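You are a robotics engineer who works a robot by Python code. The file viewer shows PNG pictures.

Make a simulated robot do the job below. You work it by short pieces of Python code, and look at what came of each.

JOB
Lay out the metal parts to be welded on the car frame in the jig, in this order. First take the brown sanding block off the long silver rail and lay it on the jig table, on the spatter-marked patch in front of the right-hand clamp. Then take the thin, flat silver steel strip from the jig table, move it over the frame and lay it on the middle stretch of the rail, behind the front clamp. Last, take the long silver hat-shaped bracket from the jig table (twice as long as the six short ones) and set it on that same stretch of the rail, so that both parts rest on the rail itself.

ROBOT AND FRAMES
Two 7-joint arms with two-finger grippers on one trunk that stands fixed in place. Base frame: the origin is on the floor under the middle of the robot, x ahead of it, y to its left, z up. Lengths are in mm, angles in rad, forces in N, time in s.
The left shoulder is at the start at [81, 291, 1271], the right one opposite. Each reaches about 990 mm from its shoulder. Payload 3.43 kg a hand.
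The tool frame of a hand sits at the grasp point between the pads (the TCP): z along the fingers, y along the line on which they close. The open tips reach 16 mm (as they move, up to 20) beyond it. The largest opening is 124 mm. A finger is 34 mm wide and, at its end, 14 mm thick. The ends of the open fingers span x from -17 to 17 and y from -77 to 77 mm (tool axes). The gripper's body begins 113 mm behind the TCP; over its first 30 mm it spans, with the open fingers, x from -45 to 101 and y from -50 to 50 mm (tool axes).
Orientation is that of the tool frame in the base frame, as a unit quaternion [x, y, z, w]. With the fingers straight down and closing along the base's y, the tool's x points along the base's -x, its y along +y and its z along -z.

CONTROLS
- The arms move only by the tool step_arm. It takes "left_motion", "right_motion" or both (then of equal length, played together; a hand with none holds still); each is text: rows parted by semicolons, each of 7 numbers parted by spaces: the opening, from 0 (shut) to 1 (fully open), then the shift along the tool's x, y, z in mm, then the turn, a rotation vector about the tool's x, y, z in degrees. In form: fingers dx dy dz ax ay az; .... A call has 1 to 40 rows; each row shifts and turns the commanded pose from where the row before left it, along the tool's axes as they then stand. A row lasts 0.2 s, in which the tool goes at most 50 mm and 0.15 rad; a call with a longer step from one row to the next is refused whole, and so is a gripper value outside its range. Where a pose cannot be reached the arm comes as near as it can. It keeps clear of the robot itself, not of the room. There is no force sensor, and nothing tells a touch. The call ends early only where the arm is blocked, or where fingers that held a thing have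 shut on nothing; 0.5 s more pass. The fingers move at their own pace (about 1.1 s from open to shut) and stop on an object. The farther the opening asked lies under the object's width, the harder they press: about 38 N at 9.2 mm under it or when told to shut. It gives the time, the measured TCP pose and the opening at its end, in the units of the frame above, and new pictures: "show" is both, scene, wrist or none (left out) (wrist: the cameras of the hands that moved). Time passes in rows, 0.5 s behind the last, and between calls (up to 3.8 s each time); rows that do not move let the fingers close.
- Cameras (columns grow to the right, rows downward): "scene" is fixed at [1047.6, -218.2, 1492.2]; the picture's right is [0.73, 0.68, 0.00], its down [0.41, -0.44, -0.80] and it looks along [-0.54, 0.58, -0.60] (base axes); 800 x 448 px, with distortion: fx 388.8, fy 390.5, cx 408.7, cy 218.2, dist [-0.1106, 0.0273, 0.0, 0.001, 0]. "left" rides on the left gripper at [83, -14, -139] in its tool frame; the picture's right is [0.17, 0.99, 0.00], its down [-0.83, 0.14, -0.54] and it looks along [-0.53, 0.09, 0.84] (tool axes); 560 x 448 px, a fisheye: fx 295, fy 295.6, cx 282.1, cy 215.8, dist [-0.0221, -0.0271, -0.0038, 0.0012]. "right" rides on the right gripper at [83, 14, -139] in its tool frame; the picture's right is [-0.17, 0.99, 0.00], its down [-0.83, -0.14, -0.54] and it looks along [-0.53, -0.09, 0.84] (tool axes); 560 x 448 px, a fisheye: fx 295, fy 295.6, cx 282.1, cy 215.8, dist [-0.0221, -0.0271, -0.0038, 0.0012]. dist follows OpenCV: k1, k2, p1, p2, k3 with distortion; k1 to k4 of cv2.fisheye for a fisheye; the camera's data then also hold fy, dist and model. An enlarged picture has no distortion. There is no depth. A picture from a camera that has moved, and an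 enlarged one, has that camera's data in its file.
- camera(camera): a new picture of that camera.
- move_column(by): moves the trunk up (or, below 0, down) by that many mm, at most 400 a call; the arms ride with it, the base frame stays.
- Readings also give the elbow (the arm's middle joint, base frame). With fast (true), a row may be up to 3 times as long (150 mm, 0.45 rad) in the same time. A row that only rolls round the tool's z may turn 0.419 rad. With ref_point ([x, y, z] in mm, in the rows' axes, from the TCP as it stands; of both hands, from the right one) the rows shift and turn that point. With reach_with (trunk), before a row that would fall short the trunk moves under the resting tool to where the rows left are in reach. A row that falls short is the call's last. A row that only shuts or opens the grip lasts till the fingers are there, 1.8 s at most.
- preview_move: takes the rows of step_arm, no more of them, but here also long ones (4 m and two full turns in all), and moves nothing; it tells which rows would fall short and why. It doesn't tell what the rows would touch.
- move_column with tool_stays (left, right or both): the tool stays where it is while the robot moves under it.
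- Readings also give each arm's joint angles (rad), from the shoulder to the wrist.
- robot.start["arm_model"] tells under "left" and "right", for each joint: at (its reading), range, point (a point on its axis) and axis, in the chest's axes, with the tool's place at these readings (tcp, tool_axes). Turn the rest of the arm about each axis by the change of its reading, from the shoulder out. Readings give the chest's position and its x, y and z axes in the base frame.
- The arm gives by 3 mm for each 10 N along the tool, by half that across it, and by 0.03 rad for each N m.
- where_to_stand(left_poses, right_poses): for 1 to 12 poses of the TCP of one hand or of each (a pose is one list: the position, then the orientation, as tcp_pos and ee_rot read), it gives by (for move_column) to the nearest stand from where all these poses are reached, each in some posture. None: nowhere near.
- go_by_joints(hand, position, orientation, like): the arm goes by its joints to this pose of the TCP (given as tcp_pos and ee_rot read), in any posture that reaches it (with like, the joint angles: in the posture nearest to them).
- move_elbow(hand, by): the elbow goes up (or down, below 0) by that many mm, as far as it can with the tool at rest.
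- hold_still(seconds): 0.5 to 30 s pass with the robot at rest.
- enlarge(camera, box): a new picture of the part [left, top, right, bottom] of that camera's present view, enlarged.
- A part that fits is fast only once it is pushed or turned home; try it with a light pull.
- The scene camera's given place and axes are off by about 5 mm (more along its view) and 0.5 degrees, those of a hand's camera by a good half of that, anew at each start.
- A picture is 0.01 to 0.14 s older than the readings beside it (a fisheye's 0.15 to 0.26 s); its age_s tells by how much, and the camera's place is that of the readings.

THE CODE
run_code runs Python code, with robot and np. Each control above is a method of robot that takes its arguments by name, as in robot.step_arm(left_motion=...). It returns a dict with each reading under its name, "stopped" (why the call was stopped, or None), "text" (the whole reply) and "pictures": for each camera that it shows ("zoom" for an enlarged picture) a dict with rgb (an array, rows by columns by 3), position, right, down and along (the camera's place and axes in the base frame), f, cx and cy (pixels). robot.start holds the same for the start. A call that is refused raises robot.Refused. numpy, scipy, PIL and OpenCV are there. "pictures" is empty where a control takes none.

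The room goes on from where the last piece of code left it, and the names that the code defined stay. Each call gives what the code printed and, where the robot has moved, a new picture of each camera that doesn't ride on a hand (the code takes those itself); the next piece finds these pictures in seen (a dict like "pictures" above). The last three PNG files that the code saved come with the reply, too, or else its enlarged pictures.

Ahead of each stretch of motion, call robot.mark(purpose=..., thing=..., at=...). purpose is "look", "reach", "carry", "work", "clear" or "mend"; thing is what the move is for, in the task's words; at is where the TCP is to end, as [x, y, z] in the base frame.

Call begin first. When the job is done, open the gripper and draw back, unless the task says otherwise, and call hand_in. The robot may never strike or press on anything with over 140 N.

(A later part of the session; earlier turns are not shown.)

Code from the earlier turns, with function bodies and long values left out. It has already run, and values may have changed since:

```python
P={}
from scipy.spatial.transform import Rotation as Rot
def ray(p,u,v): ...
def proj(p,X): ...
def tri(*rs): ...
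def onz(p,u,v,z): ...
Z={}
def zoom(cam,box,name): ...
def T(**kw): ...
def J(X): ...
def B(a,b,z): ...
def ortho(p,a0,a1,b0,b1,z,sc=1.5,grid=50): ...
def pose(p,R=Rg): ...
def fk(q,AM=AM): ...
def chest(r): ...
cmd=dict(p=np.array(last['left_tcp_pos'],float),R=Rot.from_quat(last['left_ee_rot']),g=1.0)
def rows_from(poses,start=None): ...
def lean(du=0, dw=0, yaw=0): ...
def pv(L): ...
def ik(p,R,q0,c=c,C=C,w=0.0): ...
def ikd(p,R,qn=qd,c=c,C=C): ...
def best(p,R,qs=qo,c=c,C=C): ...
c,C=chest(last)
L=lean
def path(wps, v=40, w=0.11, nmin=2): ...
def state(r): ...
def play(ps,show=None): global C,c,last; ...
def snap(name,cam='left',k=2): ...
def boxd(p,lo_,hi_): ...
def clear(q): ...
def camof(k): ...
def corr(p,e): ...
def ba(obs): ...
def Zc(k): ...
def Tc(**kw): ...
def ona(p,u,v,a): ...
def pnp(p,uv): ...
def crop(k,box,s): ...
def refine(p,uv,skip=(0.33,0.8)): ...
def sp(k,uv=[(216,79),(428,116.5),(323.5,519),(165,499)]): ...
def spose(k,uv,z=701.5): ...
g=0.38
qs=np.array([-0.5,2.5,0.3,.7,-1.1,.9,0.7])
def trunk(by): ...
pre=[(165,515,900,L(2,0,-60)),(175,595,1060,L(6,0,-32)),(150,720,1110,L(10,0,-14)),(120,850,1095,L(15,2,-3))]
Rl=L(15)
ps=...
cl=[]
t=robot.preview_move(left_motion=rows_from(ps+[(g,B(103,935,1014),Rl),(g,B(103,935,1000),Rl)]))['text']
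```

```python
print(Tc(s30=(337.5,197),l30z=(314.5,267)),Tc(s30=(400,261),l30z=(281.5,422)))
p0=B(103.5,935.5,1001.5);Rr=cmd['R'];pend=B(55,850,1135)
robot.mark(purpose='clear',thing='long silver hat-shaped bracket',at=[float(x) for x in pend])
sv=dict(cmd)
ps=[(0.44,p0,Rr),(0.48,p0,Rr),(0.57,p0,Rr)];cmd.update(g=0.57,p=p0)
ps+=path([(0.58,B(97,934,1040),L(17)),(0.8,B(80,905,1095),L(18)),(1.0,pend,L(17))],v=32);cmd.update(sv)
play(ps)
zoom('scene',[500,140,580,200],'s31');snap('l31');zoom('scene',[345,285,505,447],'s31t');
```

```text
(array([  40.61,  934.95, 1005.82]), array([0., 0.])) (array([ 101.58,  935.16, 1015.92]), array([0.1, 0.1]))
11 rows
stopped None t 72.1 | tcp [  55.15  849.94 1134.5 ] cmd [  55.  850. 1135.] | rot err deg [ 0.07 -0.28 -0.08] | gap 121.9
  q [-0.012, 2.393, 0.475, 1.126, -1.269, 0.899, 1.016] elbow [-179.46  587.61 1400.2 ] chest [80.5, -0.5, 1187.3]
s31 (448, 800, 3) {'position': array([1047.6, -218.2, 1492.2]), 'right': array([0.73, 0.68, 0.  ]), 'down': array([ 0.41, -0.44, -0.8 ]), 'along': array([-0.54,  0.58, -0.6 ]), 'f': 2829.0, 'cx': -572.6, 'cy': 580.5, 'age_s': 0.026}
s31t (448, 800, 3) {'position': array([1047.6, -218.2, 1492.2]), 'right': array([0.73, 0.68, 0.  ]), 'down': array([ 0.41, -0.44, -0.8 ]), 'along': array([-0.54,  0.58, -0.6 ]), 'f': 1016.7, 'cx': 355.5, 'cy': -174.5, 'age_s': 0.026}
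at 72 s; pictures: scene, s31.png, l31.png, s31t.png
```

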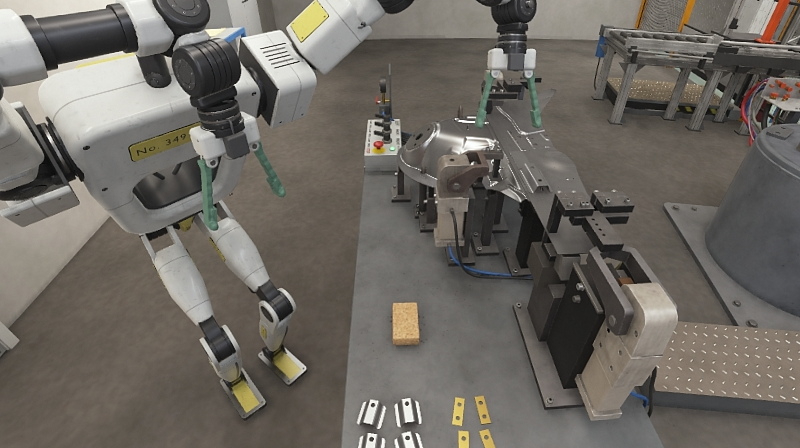

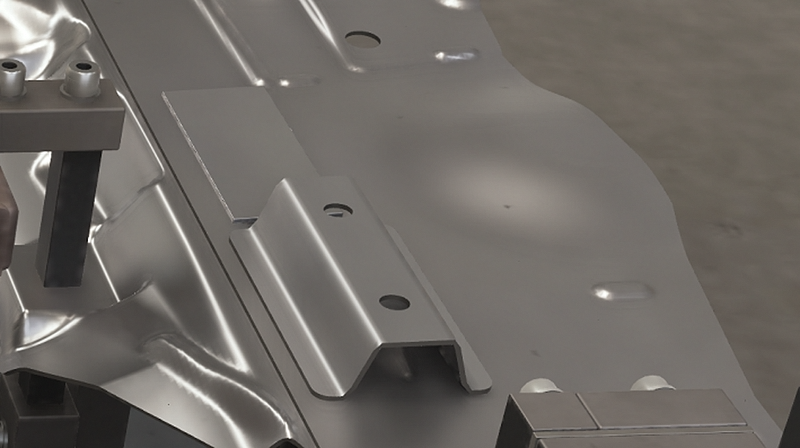

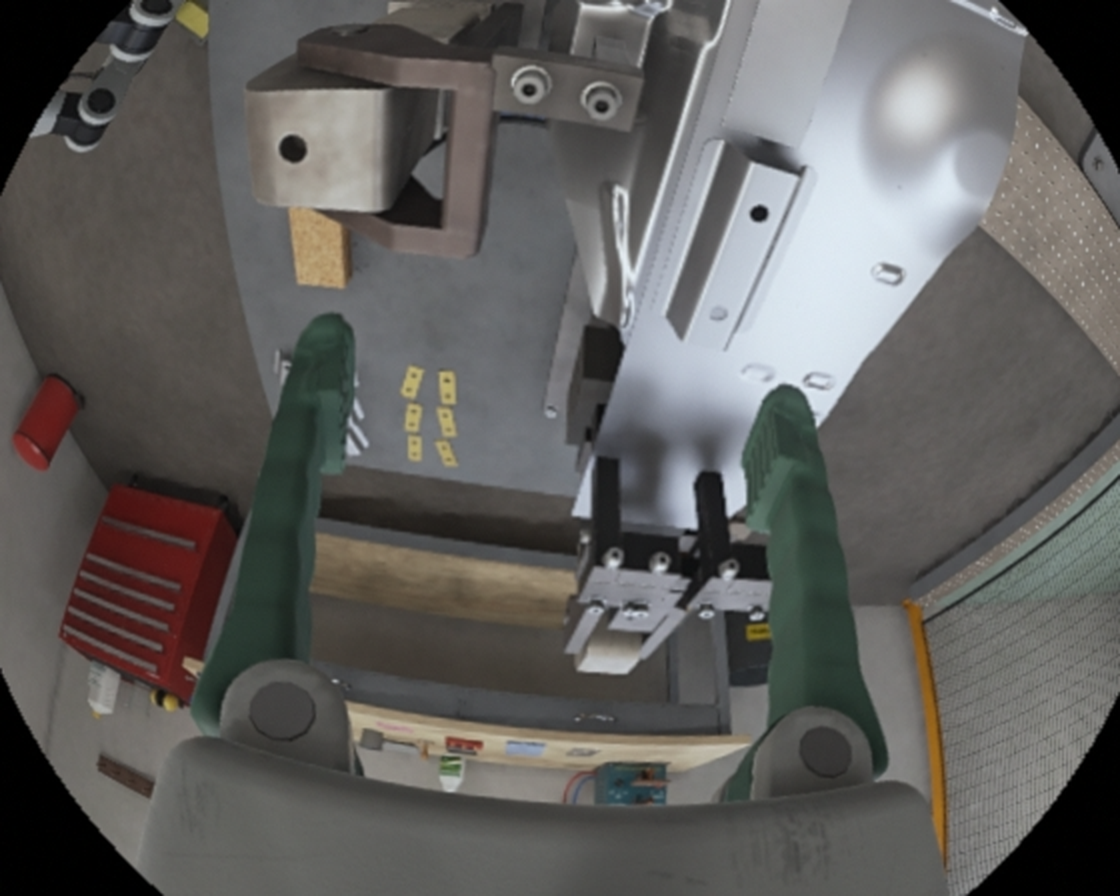

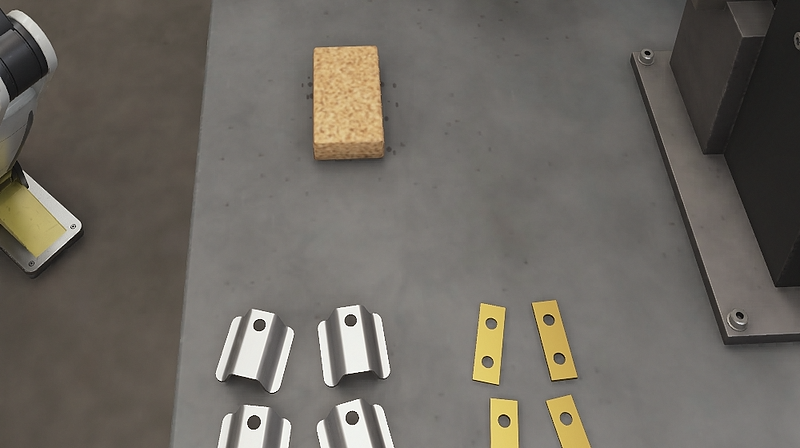

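```python
Z['P_l31']=P['l31']
print(Tc(s31=(338,210),P_l31=(379.5,106.3)),Tc(s31=(394.5,302.5),P_l31=(359,156.5)))
zoom('left',[320,20,440,180],'l31z');
```

```text
(array([  41.99,  934.58, 1001.09]), array([1., 1.])) (array([ 103.93,  934.76, 1001.14]), array([1., 1.]))
l31z (560, 560, 3) {'position': array([ 545.7,  637.7, 1242. ]), 'right': array([ 0.58,  0.81, -0.05]), 'down': array([ 0.55, -0.35,  0.76]), 'along': array([ 0.6 , -0.47, -0.65]), 'f': 680.6, 'cx': -24.5, 'cy': 643.3, 'age_s': 0.16}
at 72 s; pictures: l31z.png
```

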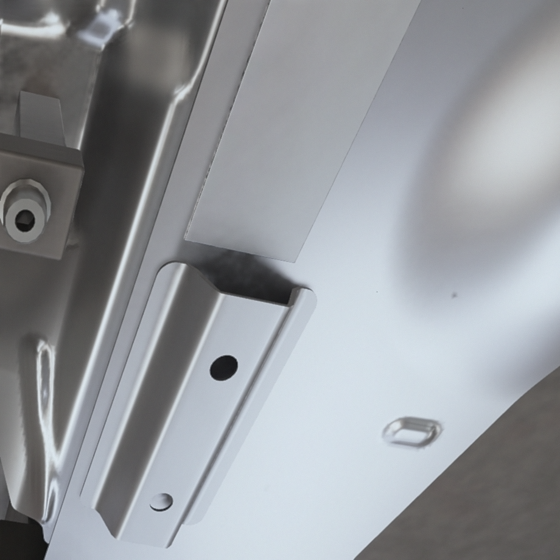

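Request:
hand_in()

```text
Handed in.
```

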